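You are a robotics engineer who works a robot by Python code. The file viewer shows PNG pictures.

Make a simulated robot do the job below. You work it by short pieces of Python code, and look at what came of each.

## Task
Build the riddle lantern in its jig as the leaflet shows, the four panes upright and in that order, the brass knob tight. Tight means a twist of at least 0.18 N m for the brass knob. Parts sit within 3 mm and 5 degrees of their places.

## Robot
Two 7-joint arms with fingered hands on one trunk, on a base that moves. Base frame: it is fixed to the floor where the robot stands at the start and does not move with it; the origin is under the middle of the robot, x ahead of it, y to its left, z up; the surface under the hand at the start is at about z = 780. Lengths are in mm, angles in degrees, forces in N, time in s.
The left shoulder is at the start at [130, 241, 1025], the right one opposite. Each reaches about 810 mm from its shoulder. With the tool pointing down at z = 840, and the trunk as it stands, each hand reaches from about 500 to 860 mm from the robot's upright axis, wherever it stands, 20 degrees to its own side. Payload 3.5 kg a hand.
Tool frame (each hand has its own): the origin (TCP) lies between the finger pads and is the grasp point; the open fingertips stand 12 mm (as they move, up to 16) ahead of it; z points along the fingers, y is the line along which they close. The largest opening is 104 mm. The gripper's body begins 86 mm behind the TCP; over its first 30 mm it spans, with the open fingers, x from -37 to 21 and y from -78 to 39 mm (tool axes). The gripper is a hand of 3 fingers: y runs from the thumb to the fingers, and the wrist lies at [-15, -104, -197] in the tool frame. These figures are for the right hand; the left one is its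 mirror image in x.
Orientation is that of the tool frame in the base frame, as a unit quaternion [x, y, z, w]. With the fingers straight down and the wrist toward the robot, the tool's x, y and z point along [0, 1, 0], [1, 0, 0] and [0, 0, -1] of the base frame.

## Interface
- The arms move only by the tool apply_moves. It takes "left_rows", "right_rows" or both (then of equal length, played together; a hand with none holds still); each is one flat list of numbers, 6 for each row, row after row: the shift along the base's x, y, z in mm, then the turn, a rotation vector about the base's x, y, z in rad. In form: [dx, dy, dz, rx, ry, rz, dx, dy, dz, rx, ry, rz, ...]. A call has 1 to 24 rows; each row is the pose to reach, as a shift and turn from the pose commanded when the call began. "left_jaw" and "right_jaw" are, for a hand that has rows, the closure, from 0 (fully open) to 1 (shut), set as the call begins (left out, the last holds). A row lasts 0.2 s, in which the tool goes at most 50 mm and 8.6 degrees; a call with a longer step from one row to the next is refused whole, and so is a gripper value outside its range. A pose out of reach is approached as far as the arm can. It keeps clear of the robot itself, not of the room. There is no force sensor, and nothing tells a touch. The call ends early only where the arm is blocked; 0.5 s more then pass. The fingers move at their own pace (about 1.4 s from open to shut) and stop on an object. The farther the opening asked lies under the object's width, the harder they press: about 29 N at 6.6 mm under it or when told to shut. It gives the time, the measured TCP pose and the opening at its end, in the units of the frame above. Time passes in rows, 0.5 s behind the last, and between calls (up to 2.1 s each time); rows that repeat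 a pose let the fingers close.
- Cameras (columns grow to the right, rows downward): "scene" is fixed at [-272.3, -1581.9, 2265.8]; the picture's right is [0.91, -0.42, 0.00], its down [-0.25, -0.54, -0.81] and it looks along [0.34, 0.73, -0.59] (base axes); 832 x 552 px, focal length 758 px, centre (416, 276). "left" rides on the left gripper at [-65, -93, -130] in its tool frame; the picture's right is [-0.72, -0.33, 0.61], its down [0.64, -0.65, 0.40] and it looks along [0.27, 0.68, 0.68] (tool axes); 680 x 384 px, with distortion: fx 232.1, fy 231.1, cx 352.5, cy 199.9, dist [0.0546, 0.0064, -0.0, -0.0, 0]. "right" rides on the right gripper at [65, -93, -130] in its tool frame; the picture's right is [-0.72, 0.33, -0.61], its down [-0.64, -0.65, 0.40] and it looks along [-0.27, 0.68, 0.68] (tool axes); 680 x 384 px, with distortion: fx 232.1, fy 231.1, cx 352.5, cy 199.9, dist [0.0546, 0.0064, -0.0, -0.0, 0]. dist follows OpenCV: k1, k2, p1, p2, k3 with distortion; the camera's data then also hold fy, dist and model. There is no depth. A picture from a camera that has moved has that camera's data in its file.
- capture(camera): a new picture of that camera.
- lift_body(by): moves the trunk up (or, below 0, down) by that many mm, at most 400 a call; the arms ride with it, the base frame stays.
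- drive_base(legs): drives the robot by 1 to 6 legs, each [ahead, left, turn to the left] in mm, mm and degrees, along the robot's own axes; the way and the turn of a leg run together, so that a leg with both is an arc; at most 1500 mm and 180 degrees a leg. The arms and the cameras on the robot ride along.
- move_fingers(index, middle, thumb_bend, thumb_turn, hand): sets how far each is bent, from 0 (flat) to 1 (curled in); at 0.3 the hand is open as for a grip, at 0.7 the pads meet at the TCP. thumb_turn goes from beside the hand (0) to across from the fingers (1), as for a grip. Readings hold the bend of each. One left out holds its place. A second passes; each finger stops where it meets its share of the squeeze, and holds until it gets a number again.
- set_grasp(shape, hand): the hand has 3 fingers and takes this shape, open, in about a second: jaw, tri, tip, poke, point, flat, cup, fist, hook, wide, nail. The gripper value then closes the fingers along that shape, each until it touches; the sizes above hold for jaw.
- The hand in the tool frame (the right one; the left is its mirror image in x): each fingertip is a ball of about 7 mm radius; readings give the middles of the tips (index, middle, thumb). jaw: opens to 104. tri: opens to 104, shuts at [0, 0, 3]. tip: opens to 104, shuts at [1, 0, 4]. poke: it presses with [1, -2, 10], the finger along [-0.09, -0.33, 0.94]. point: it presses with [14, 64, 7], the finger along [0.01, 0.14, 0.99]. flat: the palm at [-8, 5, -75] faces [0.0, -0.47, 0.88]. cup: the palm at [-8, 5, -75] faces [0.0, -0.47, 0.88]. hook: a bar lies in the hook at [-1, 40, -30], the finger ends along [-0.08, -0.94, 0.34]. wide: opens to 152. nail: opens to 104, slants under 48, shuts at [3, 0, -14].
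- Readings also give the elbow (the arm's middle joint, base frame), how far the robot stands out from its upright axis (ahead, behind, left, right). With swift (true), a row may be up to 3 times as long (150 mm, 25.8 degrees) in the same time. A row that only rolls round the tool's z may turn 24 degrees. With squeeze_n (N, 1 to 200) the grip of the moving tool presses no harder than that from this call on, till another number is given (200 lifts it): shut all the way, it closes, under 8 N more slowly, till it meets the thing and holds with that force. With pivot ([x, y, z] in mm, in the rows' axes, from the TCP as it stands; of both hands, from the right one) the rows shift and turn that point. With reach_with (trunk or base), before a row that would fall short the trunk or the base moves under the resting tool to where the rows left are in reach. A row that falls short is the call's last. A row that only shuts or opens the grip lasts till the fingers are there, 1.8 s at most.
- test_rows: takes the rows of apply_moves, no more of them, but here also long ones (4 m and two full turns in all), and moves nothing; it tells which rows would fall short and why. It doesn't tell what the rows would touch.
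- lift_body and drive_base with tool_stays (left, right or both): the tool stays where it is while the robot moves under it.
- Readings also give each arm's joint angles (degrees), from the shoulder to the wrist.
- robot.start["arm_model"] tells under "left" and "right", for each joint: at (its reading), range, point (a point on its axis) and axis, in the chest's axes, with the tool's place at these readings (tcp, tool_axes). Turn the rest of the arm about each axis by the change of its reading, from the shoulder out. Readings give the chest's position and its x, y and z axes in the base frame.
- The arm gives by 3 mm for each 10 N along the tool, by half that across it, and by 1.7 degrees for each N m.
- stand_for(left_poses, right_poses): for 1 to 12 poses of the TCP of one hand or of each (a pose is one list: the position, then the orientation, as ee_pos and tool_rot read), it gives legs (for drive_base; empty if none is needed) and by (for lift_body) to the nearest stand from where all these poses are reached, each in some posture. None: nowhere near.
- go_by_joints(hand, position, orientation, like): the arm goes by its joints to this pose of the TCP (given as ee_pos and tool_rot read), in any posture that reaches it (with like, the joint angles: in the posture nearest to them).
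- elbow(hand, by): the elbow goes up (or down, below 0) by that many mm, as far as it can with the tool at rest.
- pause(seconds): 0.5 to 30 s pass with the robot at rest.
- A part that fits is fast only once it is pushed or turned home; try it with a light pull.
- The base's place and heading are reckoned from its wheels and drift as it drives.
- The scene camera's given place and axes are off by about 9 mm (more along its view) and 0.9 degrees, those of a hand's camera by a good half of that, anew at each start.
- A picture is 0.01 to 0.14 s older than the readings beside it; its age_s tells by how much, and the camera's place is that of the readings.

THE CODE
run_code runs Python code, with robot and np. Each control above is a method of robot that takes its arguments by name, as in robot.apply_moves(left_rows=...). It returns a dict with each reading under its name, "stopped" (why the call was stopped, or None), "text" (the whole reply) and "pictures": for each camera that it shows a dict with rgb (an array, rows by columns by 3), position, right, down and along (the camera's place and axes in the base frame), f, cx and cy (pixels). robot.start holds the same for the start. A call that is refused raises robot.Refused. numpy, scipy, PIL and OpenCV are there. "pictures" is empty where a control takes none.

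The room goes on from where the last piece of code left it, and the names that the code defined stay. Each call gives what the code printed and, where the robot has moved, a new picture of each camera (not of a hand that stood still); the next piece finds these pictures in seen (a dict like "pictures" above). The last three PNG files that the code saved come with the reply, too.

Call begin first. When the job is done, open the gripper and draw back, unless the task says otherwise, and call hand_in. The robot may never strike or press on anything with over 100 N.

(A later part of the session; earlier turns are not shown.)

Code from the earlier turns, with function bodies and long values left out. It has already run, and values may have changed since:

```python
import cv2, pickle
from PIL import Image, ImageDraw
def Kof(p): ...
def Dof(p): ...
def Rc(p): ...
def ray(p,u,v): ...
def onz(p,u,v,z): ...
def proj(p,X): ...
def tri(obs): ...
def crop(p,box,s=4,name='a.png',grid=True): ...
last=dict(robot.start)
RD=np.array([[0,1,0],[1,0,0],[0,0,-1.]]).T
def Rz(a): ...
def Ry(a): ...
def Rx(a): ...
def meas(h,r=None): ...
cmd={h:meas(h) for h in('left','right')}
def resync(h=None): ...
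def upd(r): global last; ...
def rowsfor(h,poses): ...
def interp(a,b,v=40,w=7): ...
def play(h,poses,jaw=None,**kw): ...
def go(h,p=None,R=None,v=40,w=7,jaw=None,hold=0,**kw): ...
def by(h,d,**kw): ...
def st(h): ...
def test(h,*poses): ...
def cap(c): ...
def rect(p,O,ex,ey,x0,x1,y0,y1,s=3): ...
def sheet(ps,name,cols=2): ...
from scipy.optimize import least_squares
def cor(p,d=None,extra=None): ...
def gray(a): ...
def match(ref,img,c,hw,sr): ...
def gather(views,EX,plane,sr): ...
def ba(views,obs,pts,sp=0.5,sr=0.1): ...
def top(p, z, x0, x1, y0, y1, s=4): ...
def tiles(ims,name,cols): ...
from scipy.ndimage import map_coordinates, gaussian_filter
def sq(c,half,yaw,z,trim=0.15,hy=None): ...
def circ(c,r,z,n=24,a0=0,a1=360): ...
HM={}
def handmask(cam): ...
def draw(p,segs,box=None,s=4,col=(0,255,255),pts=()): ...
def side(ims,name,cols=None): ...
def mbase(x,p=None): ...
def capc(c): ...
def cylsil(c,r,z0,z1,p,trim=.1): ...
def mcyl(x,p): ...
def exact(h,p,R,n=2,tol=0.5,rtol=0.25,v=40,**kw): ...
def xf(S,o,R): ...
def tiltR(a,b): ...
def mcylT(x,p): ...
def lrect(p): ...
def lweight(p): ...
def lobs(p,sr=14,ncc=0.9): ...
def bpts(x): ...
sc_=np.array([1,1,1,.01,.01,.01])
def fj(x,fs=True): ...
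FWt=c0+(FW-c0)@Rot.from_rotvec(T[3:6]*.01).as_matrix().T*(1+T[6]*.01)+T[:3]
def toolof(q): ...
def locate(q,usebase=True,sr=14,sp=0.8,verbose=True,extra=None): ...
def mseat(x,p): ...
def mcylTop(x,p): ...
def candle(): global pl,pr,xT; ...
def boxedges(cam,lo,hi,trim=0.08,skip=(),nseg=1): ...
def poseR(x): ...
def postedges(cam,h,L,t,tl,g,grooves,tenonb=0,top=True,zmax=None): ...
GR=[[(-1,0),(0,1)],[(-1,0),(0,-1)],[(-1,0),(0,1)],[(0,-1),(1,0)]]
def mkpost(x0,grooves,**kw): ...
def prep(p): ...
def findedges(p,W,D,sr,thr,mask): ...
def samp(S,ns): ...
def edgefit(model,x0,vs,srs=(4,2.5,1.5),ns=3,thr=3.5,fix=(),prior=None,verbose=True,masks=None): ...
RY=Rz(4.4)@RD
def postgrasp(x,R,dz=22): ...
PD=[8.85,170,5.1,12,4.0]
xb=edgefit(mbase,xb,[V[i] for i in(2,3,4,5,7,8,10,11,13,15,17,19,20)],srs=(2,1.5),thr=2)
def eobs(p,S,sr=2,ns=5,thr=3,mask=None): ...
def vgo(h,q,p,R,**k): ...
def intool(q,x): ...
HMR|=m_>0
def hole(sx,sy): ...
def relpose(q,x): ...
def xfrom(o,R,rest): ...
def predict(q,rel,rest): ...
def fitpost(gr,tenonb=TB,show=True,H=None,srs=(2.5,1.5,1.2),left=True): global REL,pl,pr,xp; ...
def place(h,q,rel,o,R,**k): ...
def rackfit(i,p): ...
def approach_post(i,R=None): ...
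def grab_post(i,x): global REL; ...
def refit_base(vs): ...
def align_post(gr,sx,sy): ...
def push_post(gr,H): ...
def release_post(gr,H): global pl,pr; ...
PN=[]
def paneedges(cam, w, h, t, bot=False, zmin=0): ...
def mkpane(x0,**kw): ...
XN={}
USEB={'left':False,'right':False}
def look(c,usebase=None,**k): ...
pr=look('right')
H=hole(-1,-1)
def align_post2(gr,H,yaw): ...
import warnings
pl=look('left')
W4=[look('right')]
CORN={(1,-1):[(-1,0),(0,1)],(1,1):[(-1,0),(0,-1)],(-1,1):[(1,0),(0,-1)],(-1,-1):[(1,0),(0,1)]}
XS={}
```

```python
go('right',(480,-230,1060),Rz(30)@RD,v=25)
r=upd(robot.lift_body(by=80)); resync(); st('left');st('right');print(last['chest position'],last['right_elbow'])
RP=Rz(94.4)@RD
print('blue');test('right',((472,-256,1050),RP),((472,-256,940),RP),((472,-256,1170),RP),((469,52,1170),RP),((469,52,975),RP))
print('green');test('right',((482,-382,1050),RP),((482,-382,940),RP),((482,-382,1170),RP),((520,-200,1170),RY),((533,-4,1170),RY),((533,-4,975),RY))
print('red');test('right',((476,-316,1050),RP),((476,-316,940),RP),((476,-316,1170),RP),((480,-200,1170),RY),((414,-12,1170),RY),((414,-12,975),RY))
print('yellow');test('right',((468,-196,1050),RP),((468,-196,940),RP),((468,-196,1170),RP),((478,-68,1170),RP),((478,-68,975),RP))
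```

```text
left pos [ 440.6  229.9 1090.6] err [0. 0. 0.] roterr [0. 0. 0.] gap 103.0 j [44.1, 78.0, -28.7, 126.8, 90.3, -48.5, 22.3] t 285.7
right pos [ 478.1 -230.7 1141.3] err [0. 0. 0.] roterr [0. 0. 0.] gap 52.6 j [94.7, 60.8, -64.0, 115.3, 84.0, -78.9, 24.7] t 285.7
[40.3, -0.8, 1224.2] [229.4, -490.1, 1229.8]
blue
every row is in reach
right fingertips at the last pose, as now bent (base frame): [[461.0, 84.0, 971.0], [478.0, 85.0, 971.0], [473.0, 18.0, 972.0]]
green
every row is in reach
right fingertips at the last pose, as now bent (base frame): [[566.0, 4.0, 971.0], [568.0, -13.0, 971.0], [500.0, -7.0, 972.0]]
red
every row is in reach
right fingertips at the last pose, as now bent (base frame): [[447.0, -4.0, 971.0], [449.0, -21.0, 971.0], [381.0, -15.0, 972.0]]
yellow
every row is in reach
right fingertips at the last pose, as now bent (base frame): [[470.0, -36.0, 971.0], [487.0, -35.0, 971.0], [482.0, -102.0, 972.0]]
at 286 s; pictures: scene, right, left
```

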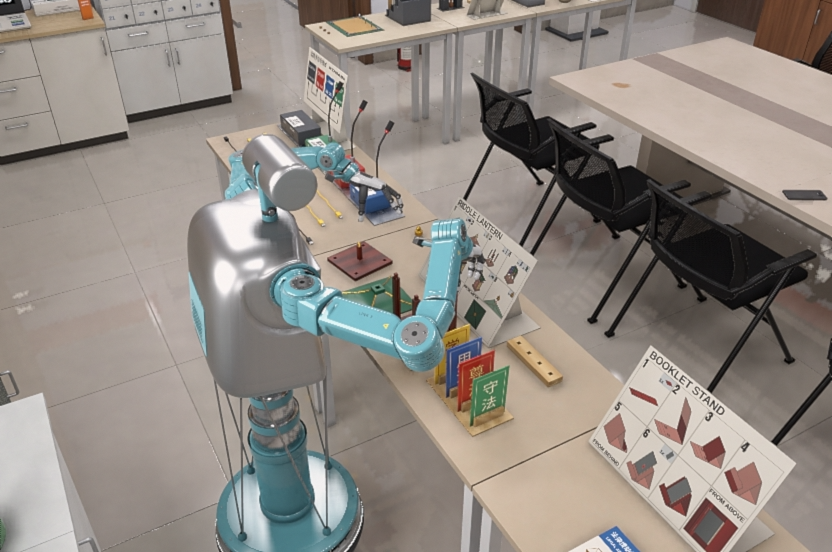

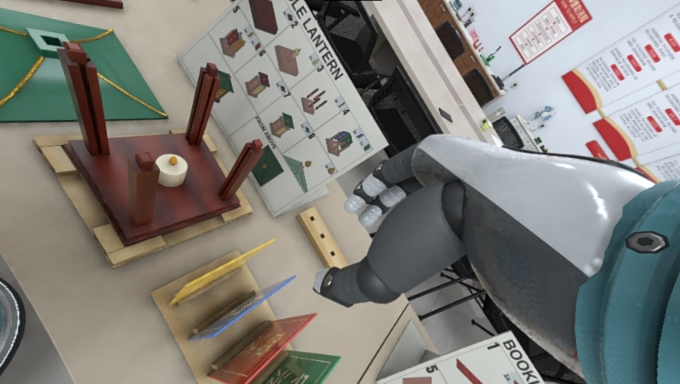

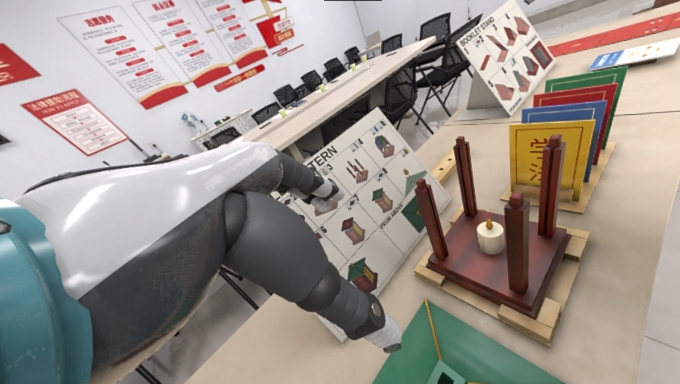

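```python
PW=[108.6,169,3]
for k in 'YBRG': XN[k][6:9]=PW
XN['B'][0]=471.5;XN['B'][1]=-256.3
def panefit_rack(k,vs,x0=None,fix=(5,6,7,8),**kw):
    x0=XN[k] if x0 is None else x0
    return edgefit(mkpane(x0,zmin=70),x0,vs,srs=(3,2,1.2),fix=fix,thr=3,prior=[3,3,.7,1.5,1.5,1,5,1,.5],**kw)
XN['B']=panefit_rack('B',PN)
go('right',(472,-256,1060),RP,v=25,w=7,jaw=0.63);go('right',(472,-256,1000),v=15,hold=1);st('right');print(last['right_fingertips'],last['right_elbow'])
p=look('right');x=panefit_rack('B',[p]+PN)
draw(p,mkpane(x)(x,p),s=5).save('a.png')
```

```text
fit [ 471.78 -256.34  955.54    4.75   -1.03   -0.2   108.6   169.      3.  ] n [27, 25, 52, 13] med 0.3 sd [0.05 0.06 0.1  0.09 0.13]
right pos [ 471.6 -253.8 1000.6] err [-0.4  2.2  0.6] roterr [-0.01  0.23  0.07] gap 39.6 j [73.8, 54.9, -62.3, 89.3, 110.3, -82.1, -64.0] t 289.4
[[5.4, 25.4, 4.7], [-11.7, 25.9, 3.6], [0.0, -26.5, 3.6]] [243.7, -472.6, 1162.2]
right loc n 1 E [-0.17 -0.15 -0.5 ] [-0.06  0.07  0.  ] tool [ 472.01 -255.64 1000.46] cmd [ 472. -256. 1000.]
fit [ 471.93 -256.3   955.47    4.65   -0.75   -0.2   108.6   169.      3.  ] n [28, 27, 25, 56, 13] med 0.3 sd [0.04 0.06 0.1  0.08 0.12]
at 289 s; pictures: scene, right, a.png
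```

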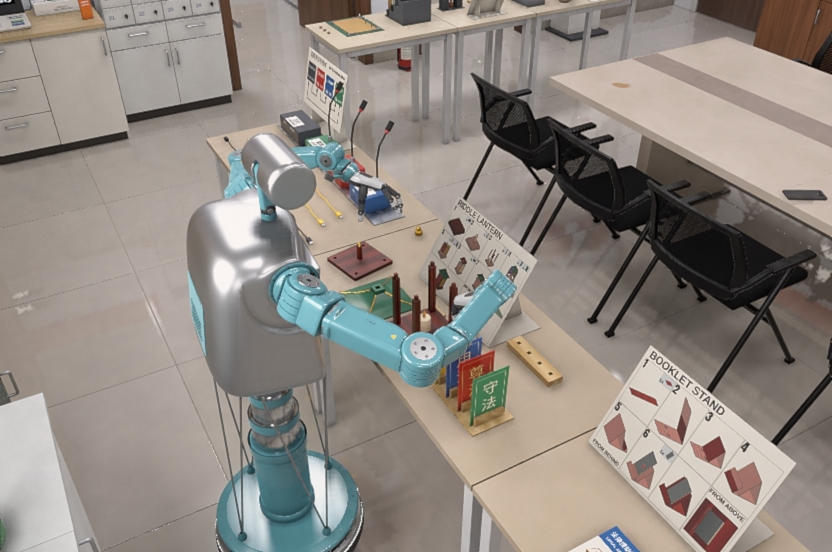

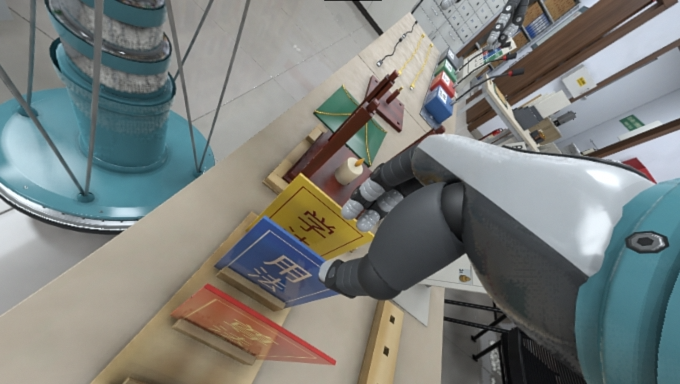

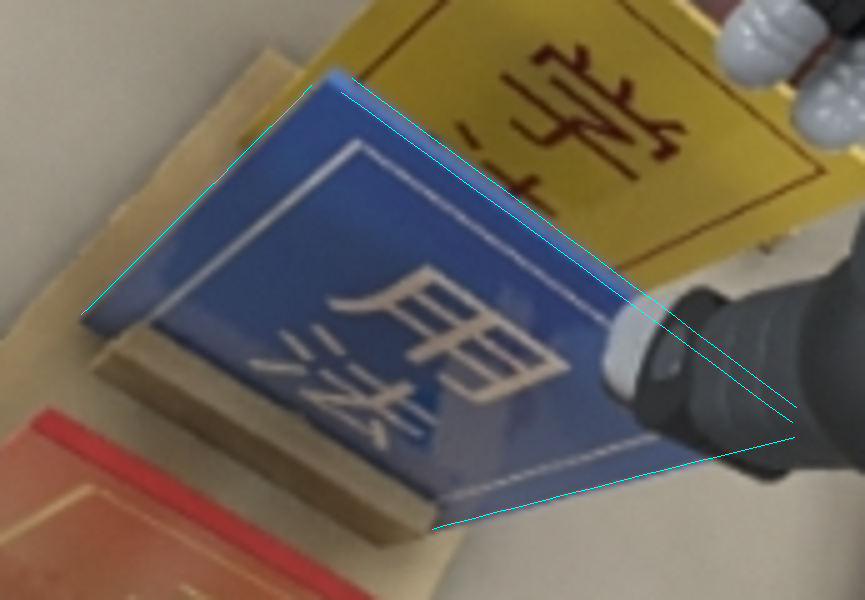

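```python
XN['B']=x
def pane_in_tool(q,x):
    tp,tR=q['T'];return tR.T@(np.array(x[:3])-tp)
def approach_pane(k):
    R=Rz(XN[k][3]+90)@RD
    g=np.r_[XN[k][:2],938]+R@np.array([1.2,1.0,0])
    p=look('right',verbose=False);vgo('right',p,g+[0,0,30],R,v=12,hold=1)
    for it in range(3):
        p=look('right',verbose=False);x=panefit_rack(k,[p],fix=(2,3,5,6,7,8),verbose=False);e=pane_in_tool(p,x);print('pane in tool',e,x[:6])
        if it>0 and abs(e[1]+1)<.8 and abs(e[0]+1.2)<1.5: break
        d=np.r_[x[:2],938]+R@np.array([1.2,1.0,0])-p['T'][0]
        if it>0: d[2]=0;d*=.8
        by('right',d,v=8,hold=1)
    draw(p,mkpane(x)(x,p),s=5).save('a.png');return p,x
p,x=approach_pane('B')
go('right',jaw=1.0,squeeze_n=15,hold=3);print(last['right_fingertips'],last['right_finger_gap'])
p=look('right',verbose=False);x=panefit_rack('B',[p],x0=x,fix=(2,6,7,8),masks=[HMR]);print(pane_in_tool(p,x))
draw(p,mkpane(x)(x,p),s=5).save('b.png')
```

```text
pane in tool [-2.86 -0.71 12.25] [ 471.47 -254.94  955.47    4.65   -1.4    -0.2 ]
pane in tool [  0.45   0.3  -17.5 ] [ 471.43 -256.02  955.47    4.65   -1.5    -0.2 ]
pane in tool [  0.4   -0.79 -17.28] [ 472.35 -255.15  955.47    4.65   -1.52   -0.2 ]
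[[6.7, 2.2, 3.7], [-10.6, 3.5, 3.7], [-0.7, -9.5, 3.0]] 0.1
fit [ 472.73 -256.24  955.47    4.54   -1.26   -0.15  108.6   169.      3.  ] n [29] med 0.13 sd [0.1  0.33 0.56 1.24 0.11]
[ -2.12  -1.74 -18.01]
at 295 s; pictures: scene, right, a.png, b.png
```

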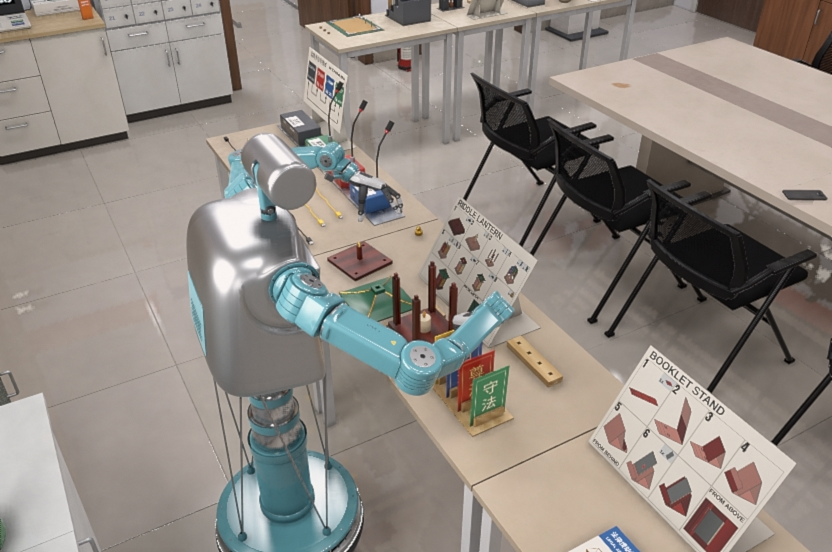

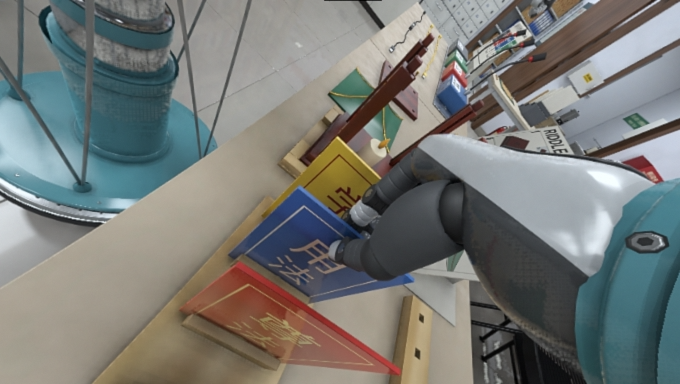

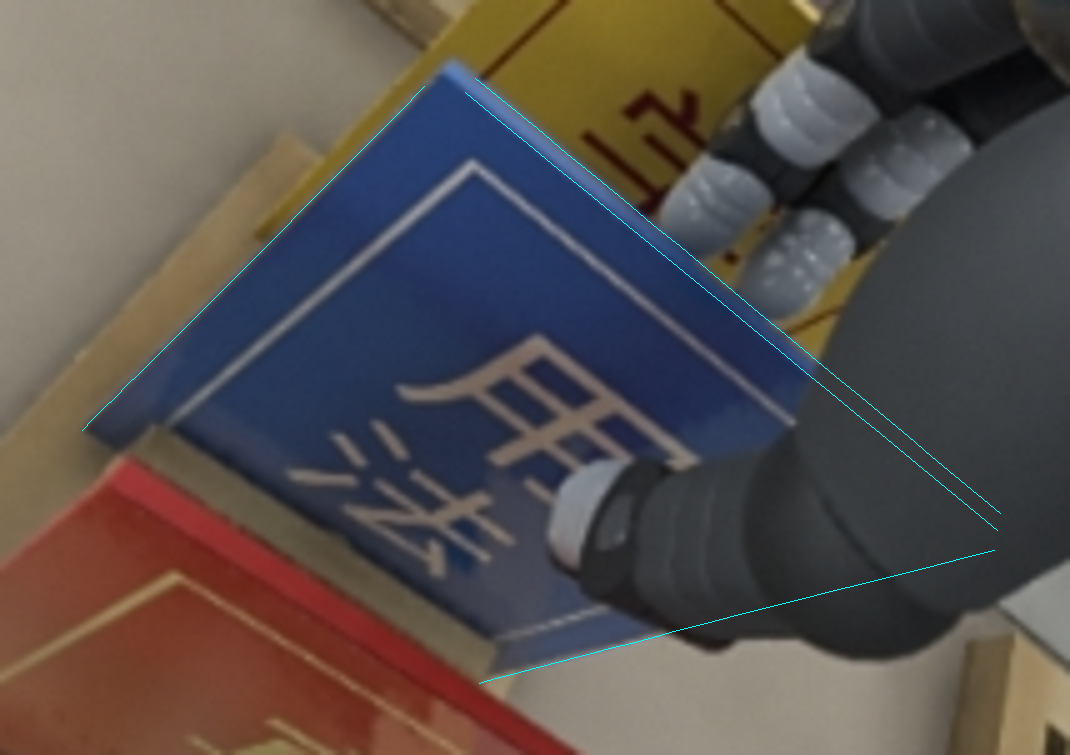

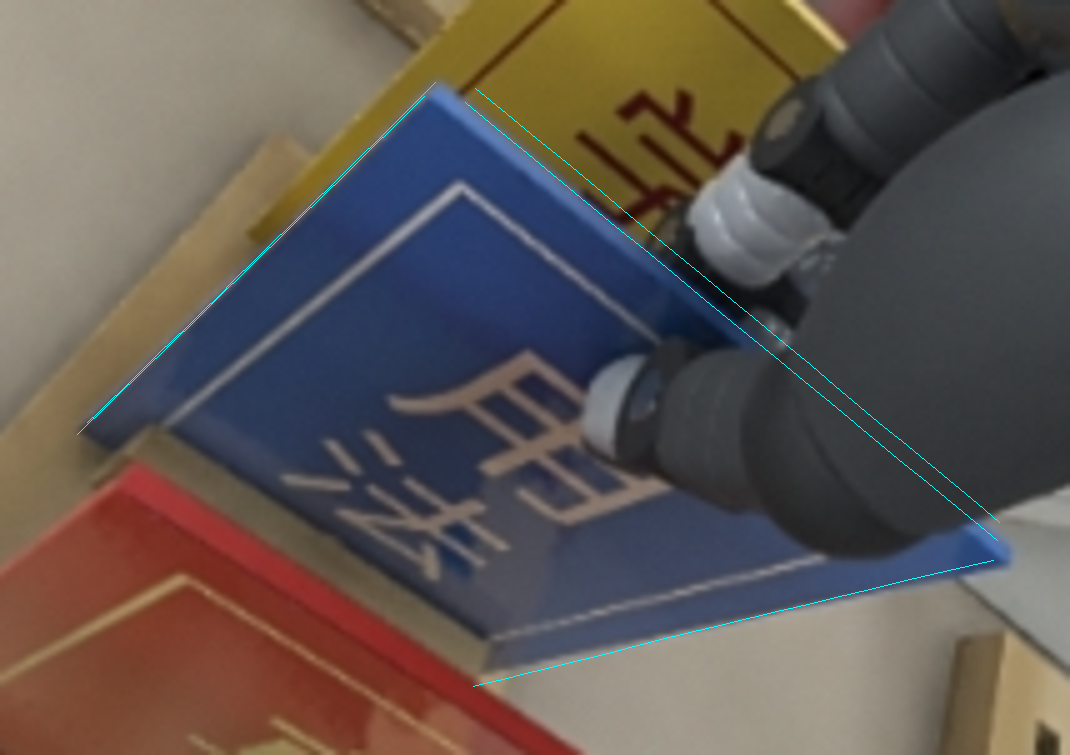

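```python
by('right',(0,1.5,10),v=4);by('right',(0,0,40),v=8);by('right',(0,0,190),v=25,hold=1);st('right');print(last['right_fingertips'])
p=look('right');pl=look('left')
crop(p,(200,160,440,330),6,'a.png')
```

```text
right pos [ 469.4 -253.2 1179.8] err [-0.22 -0.34  1.99] roterr [-0.05  0.37  0.1 ] gap 0.1 j [94.6, 49.3, -56.5, 82.2, 117.3, -101.2, -50.9] t 299.6
[[4.2, 2.9, 3.7], [-10.1, 2.2, 4.4], [1.4, -9.9, 3.0]]
right loc n 4 E [-0.09  0.15  0.  ] [0.04 0.01 0.02] tool [ 469.91 -253.65 1180.31] cmd [ 469.62 -252.86 1177.81]
left loc n 56 E [-0.76 -0.22 -0.38] [ 0.    0.1  -0.09] tool [ 440.03  230.49 1091.22] cmd [ 440.6  229.9 1090.6]
at 300 s; pictures: scene, right, a.png
```

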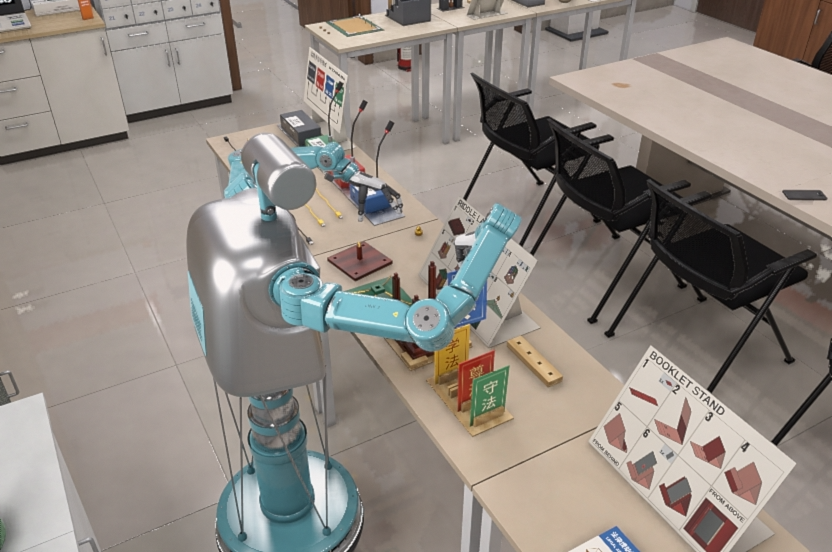

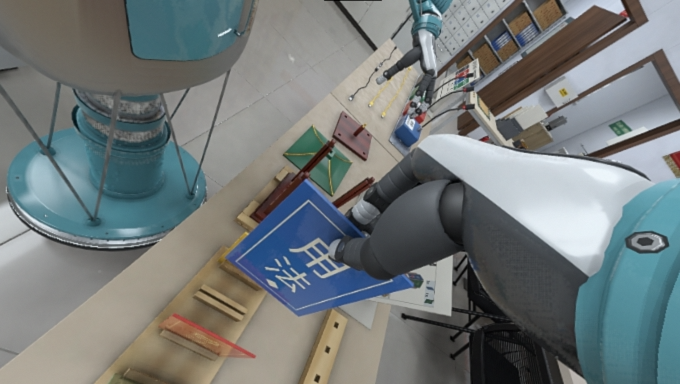

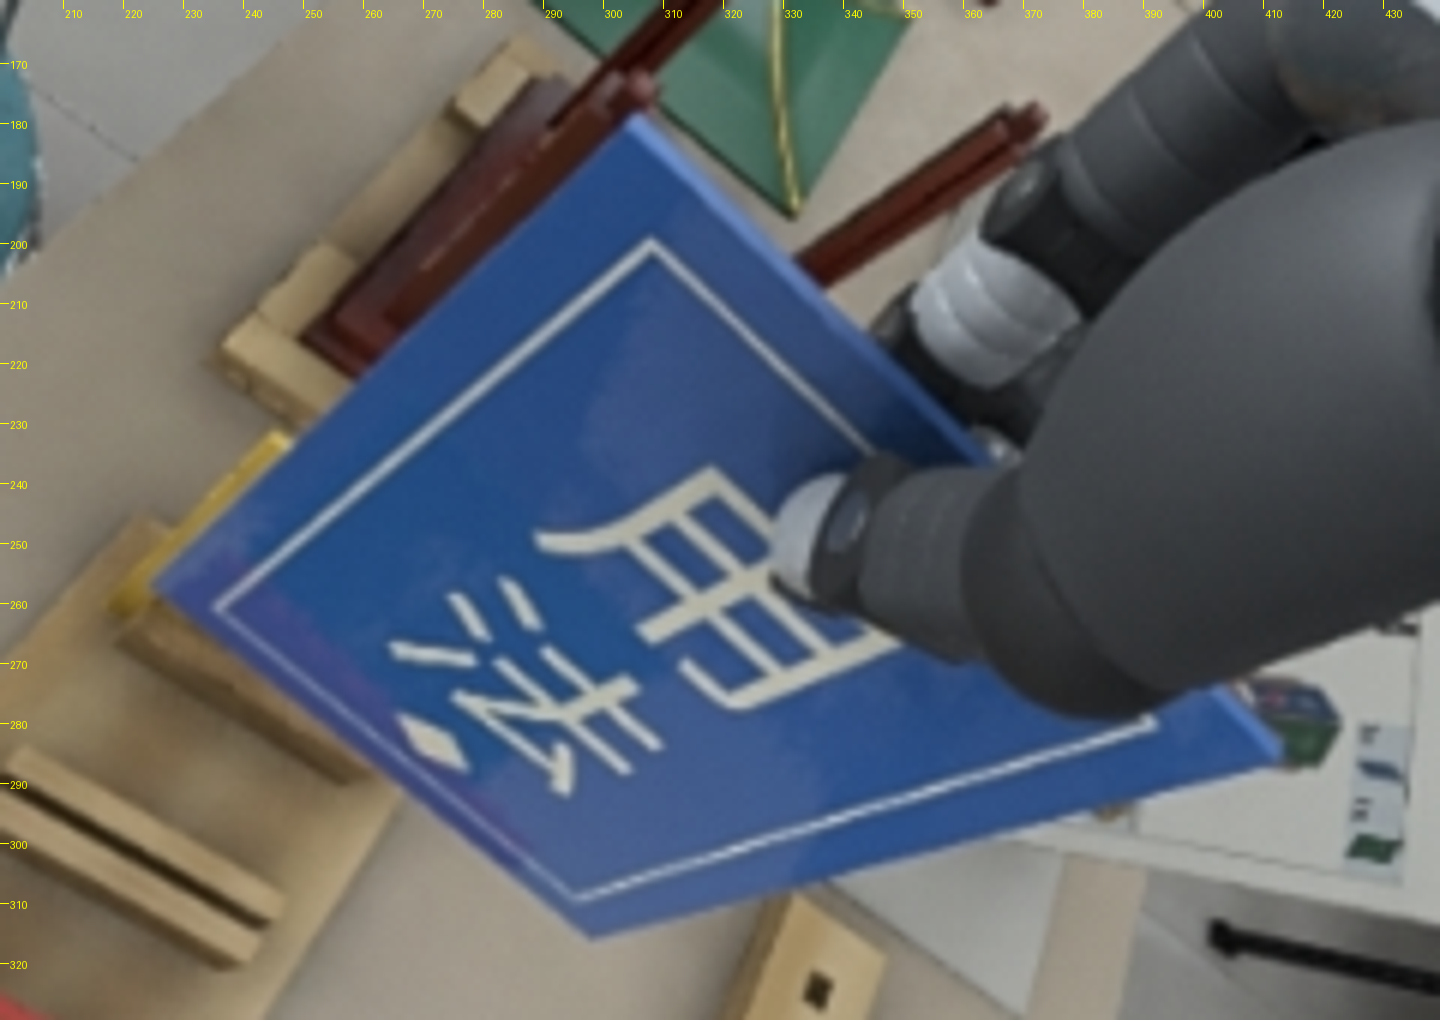

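```python
def pane_pnp(p,uv,yaw0,fixh=None):
    # uv: near-face corners: top(+tool x), bottom(+tool x), bottom(-tool x), top(-tool x)
    tp,tR=p['T'];R0_=Rz(yaw0);sx=np.sign(R0_[:,0]@tR[:,0]);sy=-np.sign(R0_[:,1]@tR[:,1])
    def f(y):
        h=fixh or y[6];C=np.array([[sx*54.3,sy*1.5,0],[sx*54.3,sy*1.5,-h],[-sx*54.3,sy*1.5,-h],[-sx*54.3,sy*1.5,0]])
        return np.r_[(proj(p,y[:3]+C@poseR(y).T)-np.array(uv)).ravel(),(y[6]-169)*.01]
    r=least_squares(f,np.r_[tp+[0,0,18],yaw0,0,0,169]);print('pnp',r.x,r.fun[:8]);return np.r_[r.x[:6],108.6,fixh or r.x[6],3]
x=pane_pnp(p,[(303.5,180),(224.7,257),(298,316),(412,286.5)],4.4)
x=edgefit(mkpane(x,bot=True),x,[p],srs=(2,1.2),fix=(6,),thr=3,masks=[HMR]);print(pane_in_tool(p,x))
draw(p,mkpane(x,bot=True)(x,p),s=5).save('a.png');draw(pl,mkpane(x,bot=True)(x,pl),s=5).save('b.png')
```

```text
pnp [ 472.31 -254.92 1197.15   -1.53   -3.57   -0.18  170.95] [-0.04  0.08  0.03 -0.1  -0.07  0.08  0.07 -0.07]
Traceback (most recent call last):
  File "code70", line 10, in <module>
    x=edgefit(mkpane(x,bot=True),x,[p],srs=(2,1.2),fix=(6,),thr=3,masks=[HMR]);print(pane_in_tool(p,x))
  File "code40", line 38, in edgefit
    r=least_squares(f2,x[free],max_nfev=40);x[free]=r.x
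  File "code40", line 35, in f2
    r=f(y);r=np.sign(r)*fs*np.sqrt(np.log1p((r/fs)**2))
  File "code40", line 31, in f
    for p,(ok,e,n,gm) in zip(vs,O): r.append((((proj(p,samp(model(xx,p),ns)[0])-e)*n).sum(1)*np.clip(gm/15,.35,1))[ok])
                                                ~~~~~~~~~~~~~~~~~~~~~~~~~~~~~~~^~
ValueError: operands could not be broadcast together with shapes (66,2) (60,2)
at 300 s; pictures: none, as the robot has not moved
```

```python
x=edgefit(mkpane(x,bot=True),x,[p],srs=(1.5,1.2),fix=(6,8),thr=3,masks=[HMR]);print(pane_in_tool(p,x))
side([draw(p,mkpane(x,bot=True)(x,p),s=5),draw(pl,mkpane(x,bot=True)(x,pl),s=5)],'b.png')
```

```text
fit [ 472.65 -242.57 1183.     -1.36   -4.88    0.03  108.6   182.59    3.  ] n [38] med 0.06 sd [0.16 3.43 3.93 0.19 1.31 0.09 4.74]
[-3.6  10.82 -2.7 ]
at 300 s; pictures: none, as the robot has not moved
```

View /workdir/runs/start0/b.png

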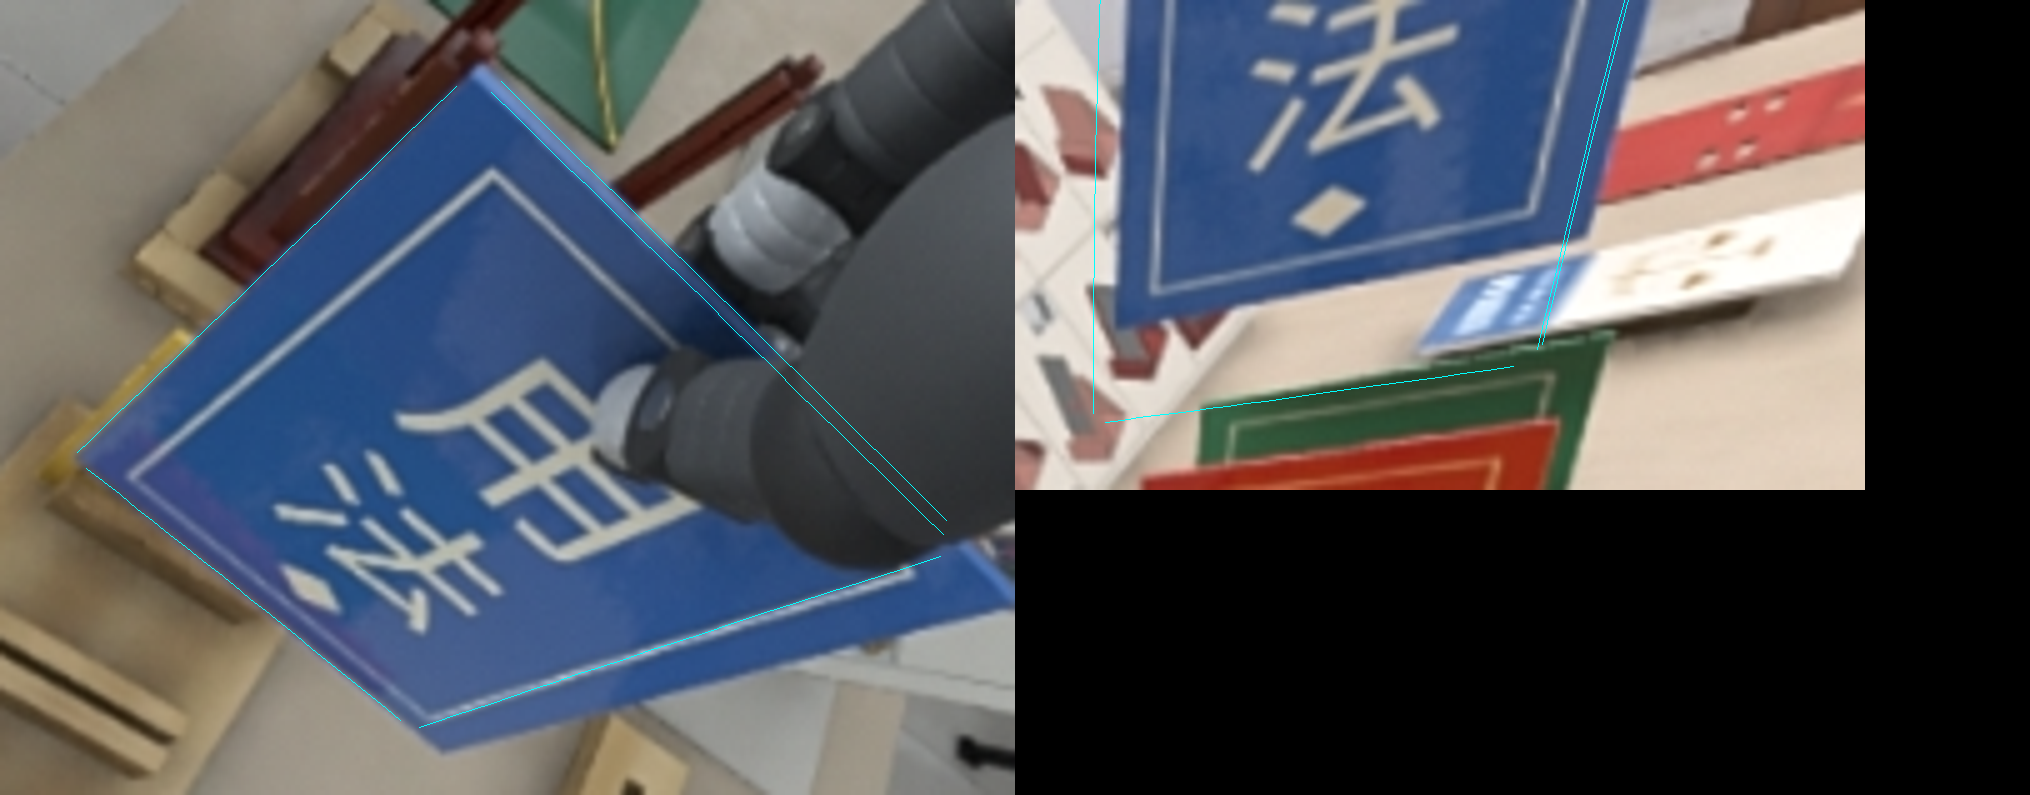

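```python
m_=np.zeros((384,680),np.uint8);cv2.fillPoly(m_,[np.array([(324,250),(333,234),(350,230),(340,215),(358,188),(408,144),(425,130),(450,128),(600,150),(680,172),(680,384),(575,384),(497,320),(463,264),(410,277),(385,284),(358,274),(333,267)])],1);HMC=m_>0
x=pane_pnp(p,[(303.5,180),(224.7,257),(298,316),(412,286.5)],4.4)
x=edgefit(mkpane(x,bot=True),x,[p],srs=(1.5,1.2),fix=(6,8),thr=3,masks=[HMC]);print(pane_in_tool(p,x))
R_=poseR(x);im=rect(p,x[:3]+R_@[0,-1.5,0],R_[:,0],-R_[:,2],-60,60,-5,180,4);Image.fromarray(im).save('a.png')
g_=gray(im);row=g_[360:440].mean(0);col=g_[:,80:130].mean(1)
from scipy.signal import find_peaks,peak_widths
for a,o in((row,-60),(col,-5)):
    pk,_=find_peaks(a,prominence=25);print(pk/4+o,peak_widths(a,pk)[0]/4)
side([draw(p,mkpane(x,bot=True)(x,p),s=5),draw(pl,mkpane(x,bot=True)(x,pl),s=5)],'c.png')
```

```text
pnp [ 472.31 -254.92 1197.15   -1.53   -3.57   -0.18  170.95] [-0.04  0.08  0.03 -0.1  -0.07  0.08  0.07 -0.07]
fit [ 472.3  -255.73 1198.31   -1.24   -3.69   -0.01  108.6   169.77    3.  ] n [43] med 0.07 sd [0.12 0.23 0.32 0.15 0.14 0.08 0.91]
[ -2.16  -2.27 -18.  ]
[-55.25 -43.   -16.5    7.    43.25] [ 3.11  1.74 10.26  4.03  2.09]
[ -1.5   10.75 159.25] [2.28 1.8  4.24]
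at 300 s; pictures: a.png
```

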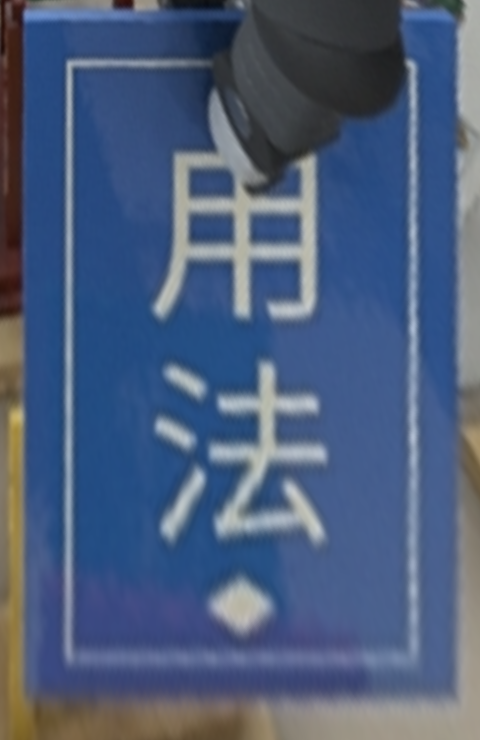

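```python
PW=[108.6,170,3]
def findridges(p,W,D,sr,thr,mask):
    ims=prep(p);u=proj(p,W);d=proj(p,W+D*.1)-u;d/=np.linalg.norm(d,axis=1)[:,None]+1e-12;n=np.c_[-d[:,1],d[:,0]]
    ts=np.arange(-sr-1.75,sr+1.76,.125);g=0
    for c in range(3):
        pr_=0
        for off in(-1,0,1):
            q=u[:,None]+d[:,None]*off+n[:,None]*ts[None,:,None];pr_=pr_+map_coordinates(ims[c],[q[...,1],q[...,0]],order=1,mode='nearest')/3
        a=pr_[:,14:-14]-pr_[:,:-28];b=pr_[:,14:-14]-pr_[:,28:];g=g+np.where(a*b>0,np.minimum(abs(a),abs(b))*.5+abs(a+b)*.25,0)**2
    g=np.sqrt(g/3);tt=ts[14:-14];k=g.argmax(1);gm=g.max(1)
    w=np.clip(g-0.6*gm[:,None],0,None)*(np.abs(tt[None]-tt[k][:,None])<1.2);te=(w*tt).sum(1)/(w.sum(1)+1e-9)
    ok=(gm>thr)&(k>0)&(k<len(tt)-1)&(u[:,0]>4)&(u[:,0]<676)&(u[:,1]>4)&(u[:,1]<380)&((W-p['position'])@p['along']>10)
    if mask is not None: ok&=~mask[np.clip(u[:,1],0,383).astype(int),np.clip(u[:,0],0,679).astype(int)]
    return ok,u+n*te[:,None],n,gm
def subdiv(a,b,k): a=np.array(a,float);b=np.array(b,float);return [(a+(b-a)*i/k,a+(b-a)*(i+1)/k) for i in range(k)]
def panesets(x0,p):
    cam=poseR(x0).T@(p['position']-x0[:3]);sy=np.sign(cam[1])*1.5;c2=cam.copy()
    if abs(c2[0])<70: c2[0]=0
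    if abs(c2[1])<8: c2[1]=0
    if -180<c2[2]<8: c2[2]=-80
    E=paneedges(c2,*PW,bot=True);F=[]
    if abs(cam[1])>0.12*np.linalg.norm(cam):
        F=subdiv((-43.1,sy,-14),(-43.1,sy,-156),5)+subdiv((43.1,sy,-14),(43.1,sy,-156),5)+subdiv((-40,sy,-10.8),(40,sy,-10.8),3)+subdiv((-40,sy,-159.2),(40,sy,-159.2),3)
    return samp(E,3),(samp(F,3) if F else None),E+F
def fitpane_v(x0,vs,masks,srs=(2.5,1.5,1.2),prior=(2,2,1.5,2,2,1),zmin=None,verbose=False):
    x=np.array(x0[:6],float);sets=[panesets(np.array(x0),p) for p in vs]
    for sr in srs:
        O=[];R=poseR(x)
        for p,m,(E,F,_) in zip(vs,masks,sets):
            for S,fn in((E,findedges),(F,findridges)):
                if S is None: continue
                Wd=x[:3]+S[0]@R.T;ok,e,n,gm=fn(p,Wd,S[1]@R.T,sr,3,m)
                if zmin is not None and fn is findedges: ok&=Wd[:,2]>zmin
                O.append((p,S[0][ok],e[ok],n[ok],np.clip(gm[ok]/15,.35,1)))
        fs=max(.25,sr/6)
        def f(y): R=poseR(y);return np.concatenate([((proj(p,y[:3]+W@R.T)-e)*n).sum(1)*w for p,W,e,n,w in O if len(W)])
        def f2(y): r=f(y);return np.r_[np.sign(r)*fs*np.sqrt(np.log1p((r/fs)**2)),(y-np.array(x0[:6]))/np.array(prior)*.3]
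        r=least_squares(f2,x,max_nfev=30);x=r.x
    res=np.abs(f(x));fitpane_v.q=(int((res<.4).sum()),len(res))
    if verbose: print('panefit',x,[len(o[1]) for o in O],'inl',fitpane_v.q,np.sqrt(np.diag(np.linalg.inv(r.jac.T@r.jac)))*.25)
    return np.r_[x,PW]
def panesearch(x0,p,mask):
    """coarse search over turn and tilt about the pinch, then a fine fit"""
    E,F,_=panesets(np.array(x0),p);ims=prep(p);best=[]
    G=np.sqrt(sum(cv2.Sobel(i,cv2.CV_64F,1,0)**2+cv2.Sobel(i,cv2.CV_64F,0,1)**2 for i in ims));G=np.minimum(G,120)
    Lp=np.minimum(np.sqrt(sum(cv2.Laplacian(gaussian_filter(i,.7),cv2.CV_64F)**2 for i in ims))*6,120);G=gaussian_filter(G,.7)*~mask;Lp=gaussian_filter(Lp,.5)*~mask
    R0_=poseR(x0);piv=np.array(x0[:3])-R0_@[0,0,21]
    for dy in np.arange(-3,3.1,1):
      for a in np.arange(-9,9.1,1.5):
        for t in np.arange(-7,7.1,.5):
          for s in(-1,0,1):
            R=R0_@Rz(a)@Rx(t)@Ry(s);o=piv+R0_@[0,dy,0]+R@[0,0,21];sc=0
            for S,M in((E,G),(F,Lp)):
                u=proj(p,o+S[0]@R.T);sc+=M[np.clip(np.round(u[:,1]),0,383).astype(int),np.clip(np.round(u[:,0]),0,679).astype(int)].sum()
            best.append((sc,o,R))
    best.sort(key=lambda b:-b[0]);out=[]
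    for sc,o,R in best[:6]:
        x=fitpane_v(xfrom(o,R,PW),[p],[mask],srs=(3,2,1.2));out.append((fitpane_v.q[0],x))
    out.sort(key=lambda b:-b[0]);print('search',[o[0] for o in out],out[0][1][:6]);return out[0][1]
def polymask(p,pts,grow=3):
    m=np.zeros((384,680),np.uint8);P_=np.concatenate([np.linspace(pts[i],pts[(i+1)%len(pts)],6) for i in range(len(pts))])
    if ((P_-p['position'])@p['along']).min()<5: return m>0
    cv2.fillPoly(m,[np.clip(proj(p,P_),-3000,3000).astype(np.int32)],1);return cv2.dilate(m,np.ones((2*grow+1,)*2,np.uint8))>0
def panemask(p,x): return polymask(p,np.array(x[:3])+np.array([[54.3,0,0],[54.3,0,-170],[-54.3,0,-170],[-54.3,0,0]])@poseR(x).T)
ZS=820.9;PLACED={}
def lantern_edges(xl,p,vis):
    # xl: x,y,yaw
    S=[];R=Rz(xl[2])
    for c,gr in CORN.items():
        o=np.r_[xl[:2],ZS]+R@np.r_[np.array(c)*60.08,0];cam=(Rz(vis[2]).T@(p['position']-(np.r_[vis[:2],ZS]+Rz(vis[2])@np.r_[np.array(c)*60.08,0]))).copy()
        for k in(0,1):
            if abs(cam[k])<9+0.12*np.linalg.norm(cam[:2]): cam[k]=0
        g=[g for g in gr if cam[:2]@np.array(g)>14+0.3*np.linalg.norm(cam[:2])] if not PLACED else []
        S+=xf(postedges(cam,*PD,g),o,R)
    return S+sum([subdiv(a,b,4) for a,b in sq(xl,xb[7],xl[2],xb[2],.03)],[])
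XL=np.array([xb[0],xb[1],xb[3]])
def refit_lantern(vs,masks):
    global XL
    v0=XL.copy();XL=edgefit(lambda x,p:lantern_edges(x,p,v0),XL,vs,srs=(2,1.2),thr=2.5,masks=masks,verbose=False);xb[[0,1,3]]=XL;return XL
def locate2(q,mask,verbose=False):
    raw=q['raw'];lo=lobs(q,14);E=np.zeros(6)
    if len(lo)<4: lo=lo[:0]
    for it,sr in enumerate((2.5,1.5,1.2)):
        qq=cor(raw,None,E*sc_);qq['raw']=raw;W,D=samp(lantern_edges(XL,qq,XL),3);ok,e,nn,gm=findedges(qq,W,D,sr,2.5,mask);w=np.clip(gm/15,.35,1)
        def f(E):
            c=cor(raw,None,E*sc_);r=[(((proj(c,W)-e)*nn).sum(1)*w)[ok]/.3]
            if len(lo): r.append((proj(c,FWt[lo[:,0].astype(int)])-lo[:,1:]).ravel()/.2)
            r=np.concatenate(r);return np.r_[np.sign(r)*1.2*np.sqrt(np.log1p((r/1.2)**2)),E[:3]/.9,E[3:]*.01/np.radians(.12)]
        E=least_squares(f,E,max_nfev=25).x
    c=cor(raw,None,E*sc_);c['raw']=raw;c['T']=toolof(c)
    if verbose: print('loc2',len(lo),ok.sum(),E)
    return c
print(refit_lantern(W4,[HM[q['cam']] for q in W4]))
x=panesearch(np.r_[p['T'][0]+[2,-2,18],4.4,0,0,PW],p,HMC);REL=relpose(p,x)
def slot(side_):
    d={'B':(0,1),'Y':(0,-1),'G':(1,0),'R':(-1,0)}[side_];return np.r_[XL[:2]+Rz(XL[2])[:2,:2]@np.array(d)*60.08,ZS+170]
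SB=slot('B');print(SB)
place('right',p,REL,np.r_[x[:2],1205],Rz(XL[2]),v=10,w=2);p=look('right',verbose=False)
place('right',p,REL,SB+[0,0,170+40],Rz(XL[2]),v=25,hold=1);st('right');print(last['right_fingertips'])
```

```text
[473.6   -8.12   4.05]
search [82, 82, 82, 82, 82, 82] [ 472.5  -255.72 1198.39   -1.14   -3.71    0.05]
[469.36  51.81 990.9 ]
right pos [ 468.9   57.  1182.8] err [1.93 0.17 1.08] roterr [ 0.04 -0.14  0.04] gap 0.1 j [100.2, 9.9, -65.6, 72.5, 109.3, -81.4, -34.1] t 304.0
[[4.2, 2.9, 3.7], [-10.1, 2.2, 4.4], [-1.0, -10.7, 1.4]]
at 304 s; pictures: scene, right
```

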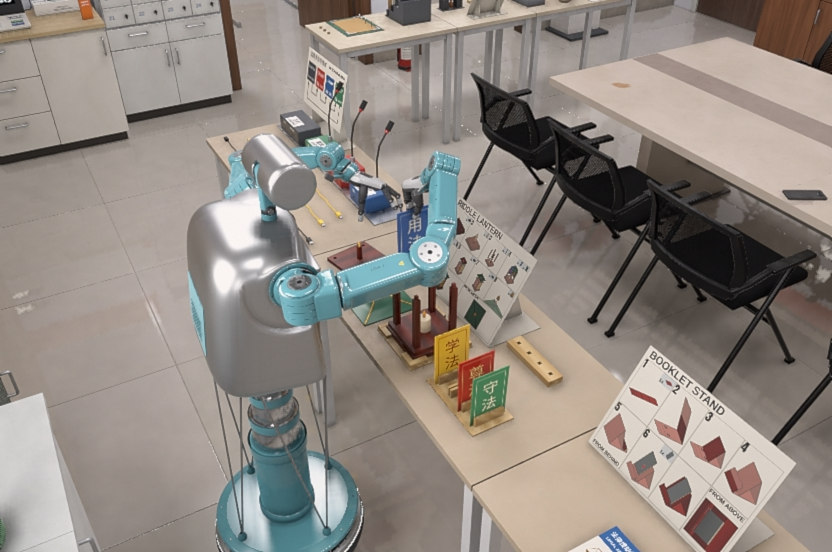

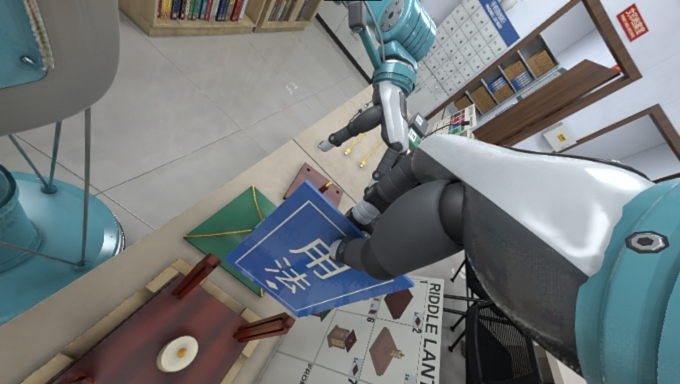

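```python
def placedmask(p,skip=None):
    m=np.zeros((384,680),bool)
    for k,x in PLACED.items(): m|=panemask(p,x)
    return m
def seepane(k,yawoff,left=True,show=True,search=False,refit=False):
    global pr,pl,REL,xp
    q=capc('right');q['T']=toolof(q);x0=predict(q,REL,PW)
    pr=locate2(q,HMC|panemask(q,x0)|placedmask(q));x0=predict(pr,REL,PW)
    if search: x0=panesearch(x0,pr,HMC)
    vs=[pr];ms=[HMC]
    if left:
        q=capc('left');pl=locate2(q,HM['left']|panemask(q,x0)|placedmask(q));vs.append(pl);ms.append(HM['left'])
    xp=fitpane_v(x0,vs,ms,zmin=ZS+185 if x0[2]-170<ZS+172 else None);REL=relpose(pr,xp)
    S=slot(k);Rs=Rz(XL[2]+yawoff);c=(xp[:3]+np.array([[54.3,0,-170],[-54.3,0,-170],[0,0,0]])@poseR(xp).T-S)@Rs-np.array([[54.3,0,0],[-54.3,0,0],[0,0,0]])
    seepane.c=c
    print('corners',c[0],c[1],'top',c[2],'yaw %.2f tilt %.2f %.2f'%(xp[3]-XL[2]-yawoff,xp[4],xp[5]),'inl',fitpane_v.q,'tool-cmd',pr['T'][0]-cmd['right'][0],'rel',REL[0])
    if show: side([draw(p,xf(panesets(xp,p)[2],xp[:3],poseR(xp))+lantern_edges(XL,p,XL),s=3) for p in vs],'b.png')
def panetarget(k,yawoff,h,**kw):
    return place('right',pr,REL,slot(k)+[0,0,170+h],Rz(XL[2]+yawoff),**kw)
seepane('B',0,search=True)
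panetarget('B',0,24,v=6,w=1,hold=1);seepane('B',0)
panetarget('B',0,16,v=4,w=1,hold=1);seepane('B',0)
```

```text
search [76, 76, 76, 76, 76, 76] [ 470.26   53.3  1199.42    4.73   -0.6    -0.3 ]
corners [ 1.82  0.16 38.42] [ 1.82 -0.86 38.  ] top [  1.15   1.72 208.2 ] yaw 0.54 tilt -0.68 -0.27 inl (140, 163) tool-cmd [ 0.04 -0.96 -0.14] rel [ -3.04  -1.71 -17.63]
corners [-0.02  0.56 24.16] [-0.02 -0.13 24.42] top [  0.38  -0.17 194.29] yaw 0.36 tilt 0.12 0.14 inl (148, 180) tool-cmd [ 0.37 -1.04 -0.02] rel [ -3.03  -1.72 -17.83]
corners [-0.09 -0.5  16.37] [-0.09 -0.15 16.63] top [  0.31  -0.83 186.5 ] yaw -0.18 tilt 0.16 0.15 inl (156, 181) tool-cmd [ 0.77 -1.74  0.53] rel [ -2.94  -1.77 -17.8 ]
at 306 s; pictures: scene, right
```

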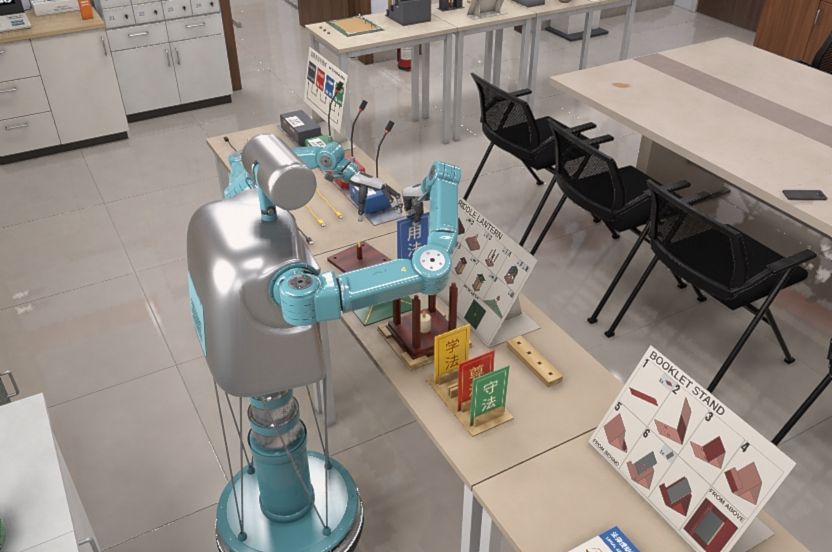

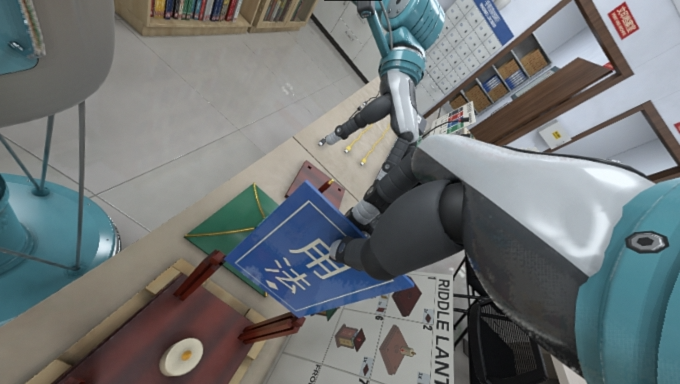

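```python
_side=side
def side(ims,name,cols=None):
    _side(ims,name,cols);im=Image.open(name)
    if max(im.size)>1700: f=1700/max(im.size);im.resize((int(im.width*f),int(im.height*f)),Image.LANCZOS).save(name)
by('right',(0,.2,-7),v=2,hold=1);seepane('B',0)
by('right',(0,0,-6),v=2,hold=1);seepane('B',0)
```

```text
corners [-0.7   0.12  9.87] [-0.7   0.23  9.92] top [ -0.63  -0.39 179.89] yaw -0.06 tilt 0.19 0.04 inl (147, 181) tool-cmd [-0.25 -1.5   0.73] rel [ -2.98  -1.82 -18.  ]
corners [-0.51 -0.3   3.37] [-0.51 -0.09  3.37] top [ -0.52  -0.4  173.37] yaw -0.11 tilt 0.07 0.00 inl (156, 187) tool-cmd [-0.01 -1.42  0.13] rel [ -2.83  -1.9  -18.08]
at 308 s; pictures: scene, right, b.png
```

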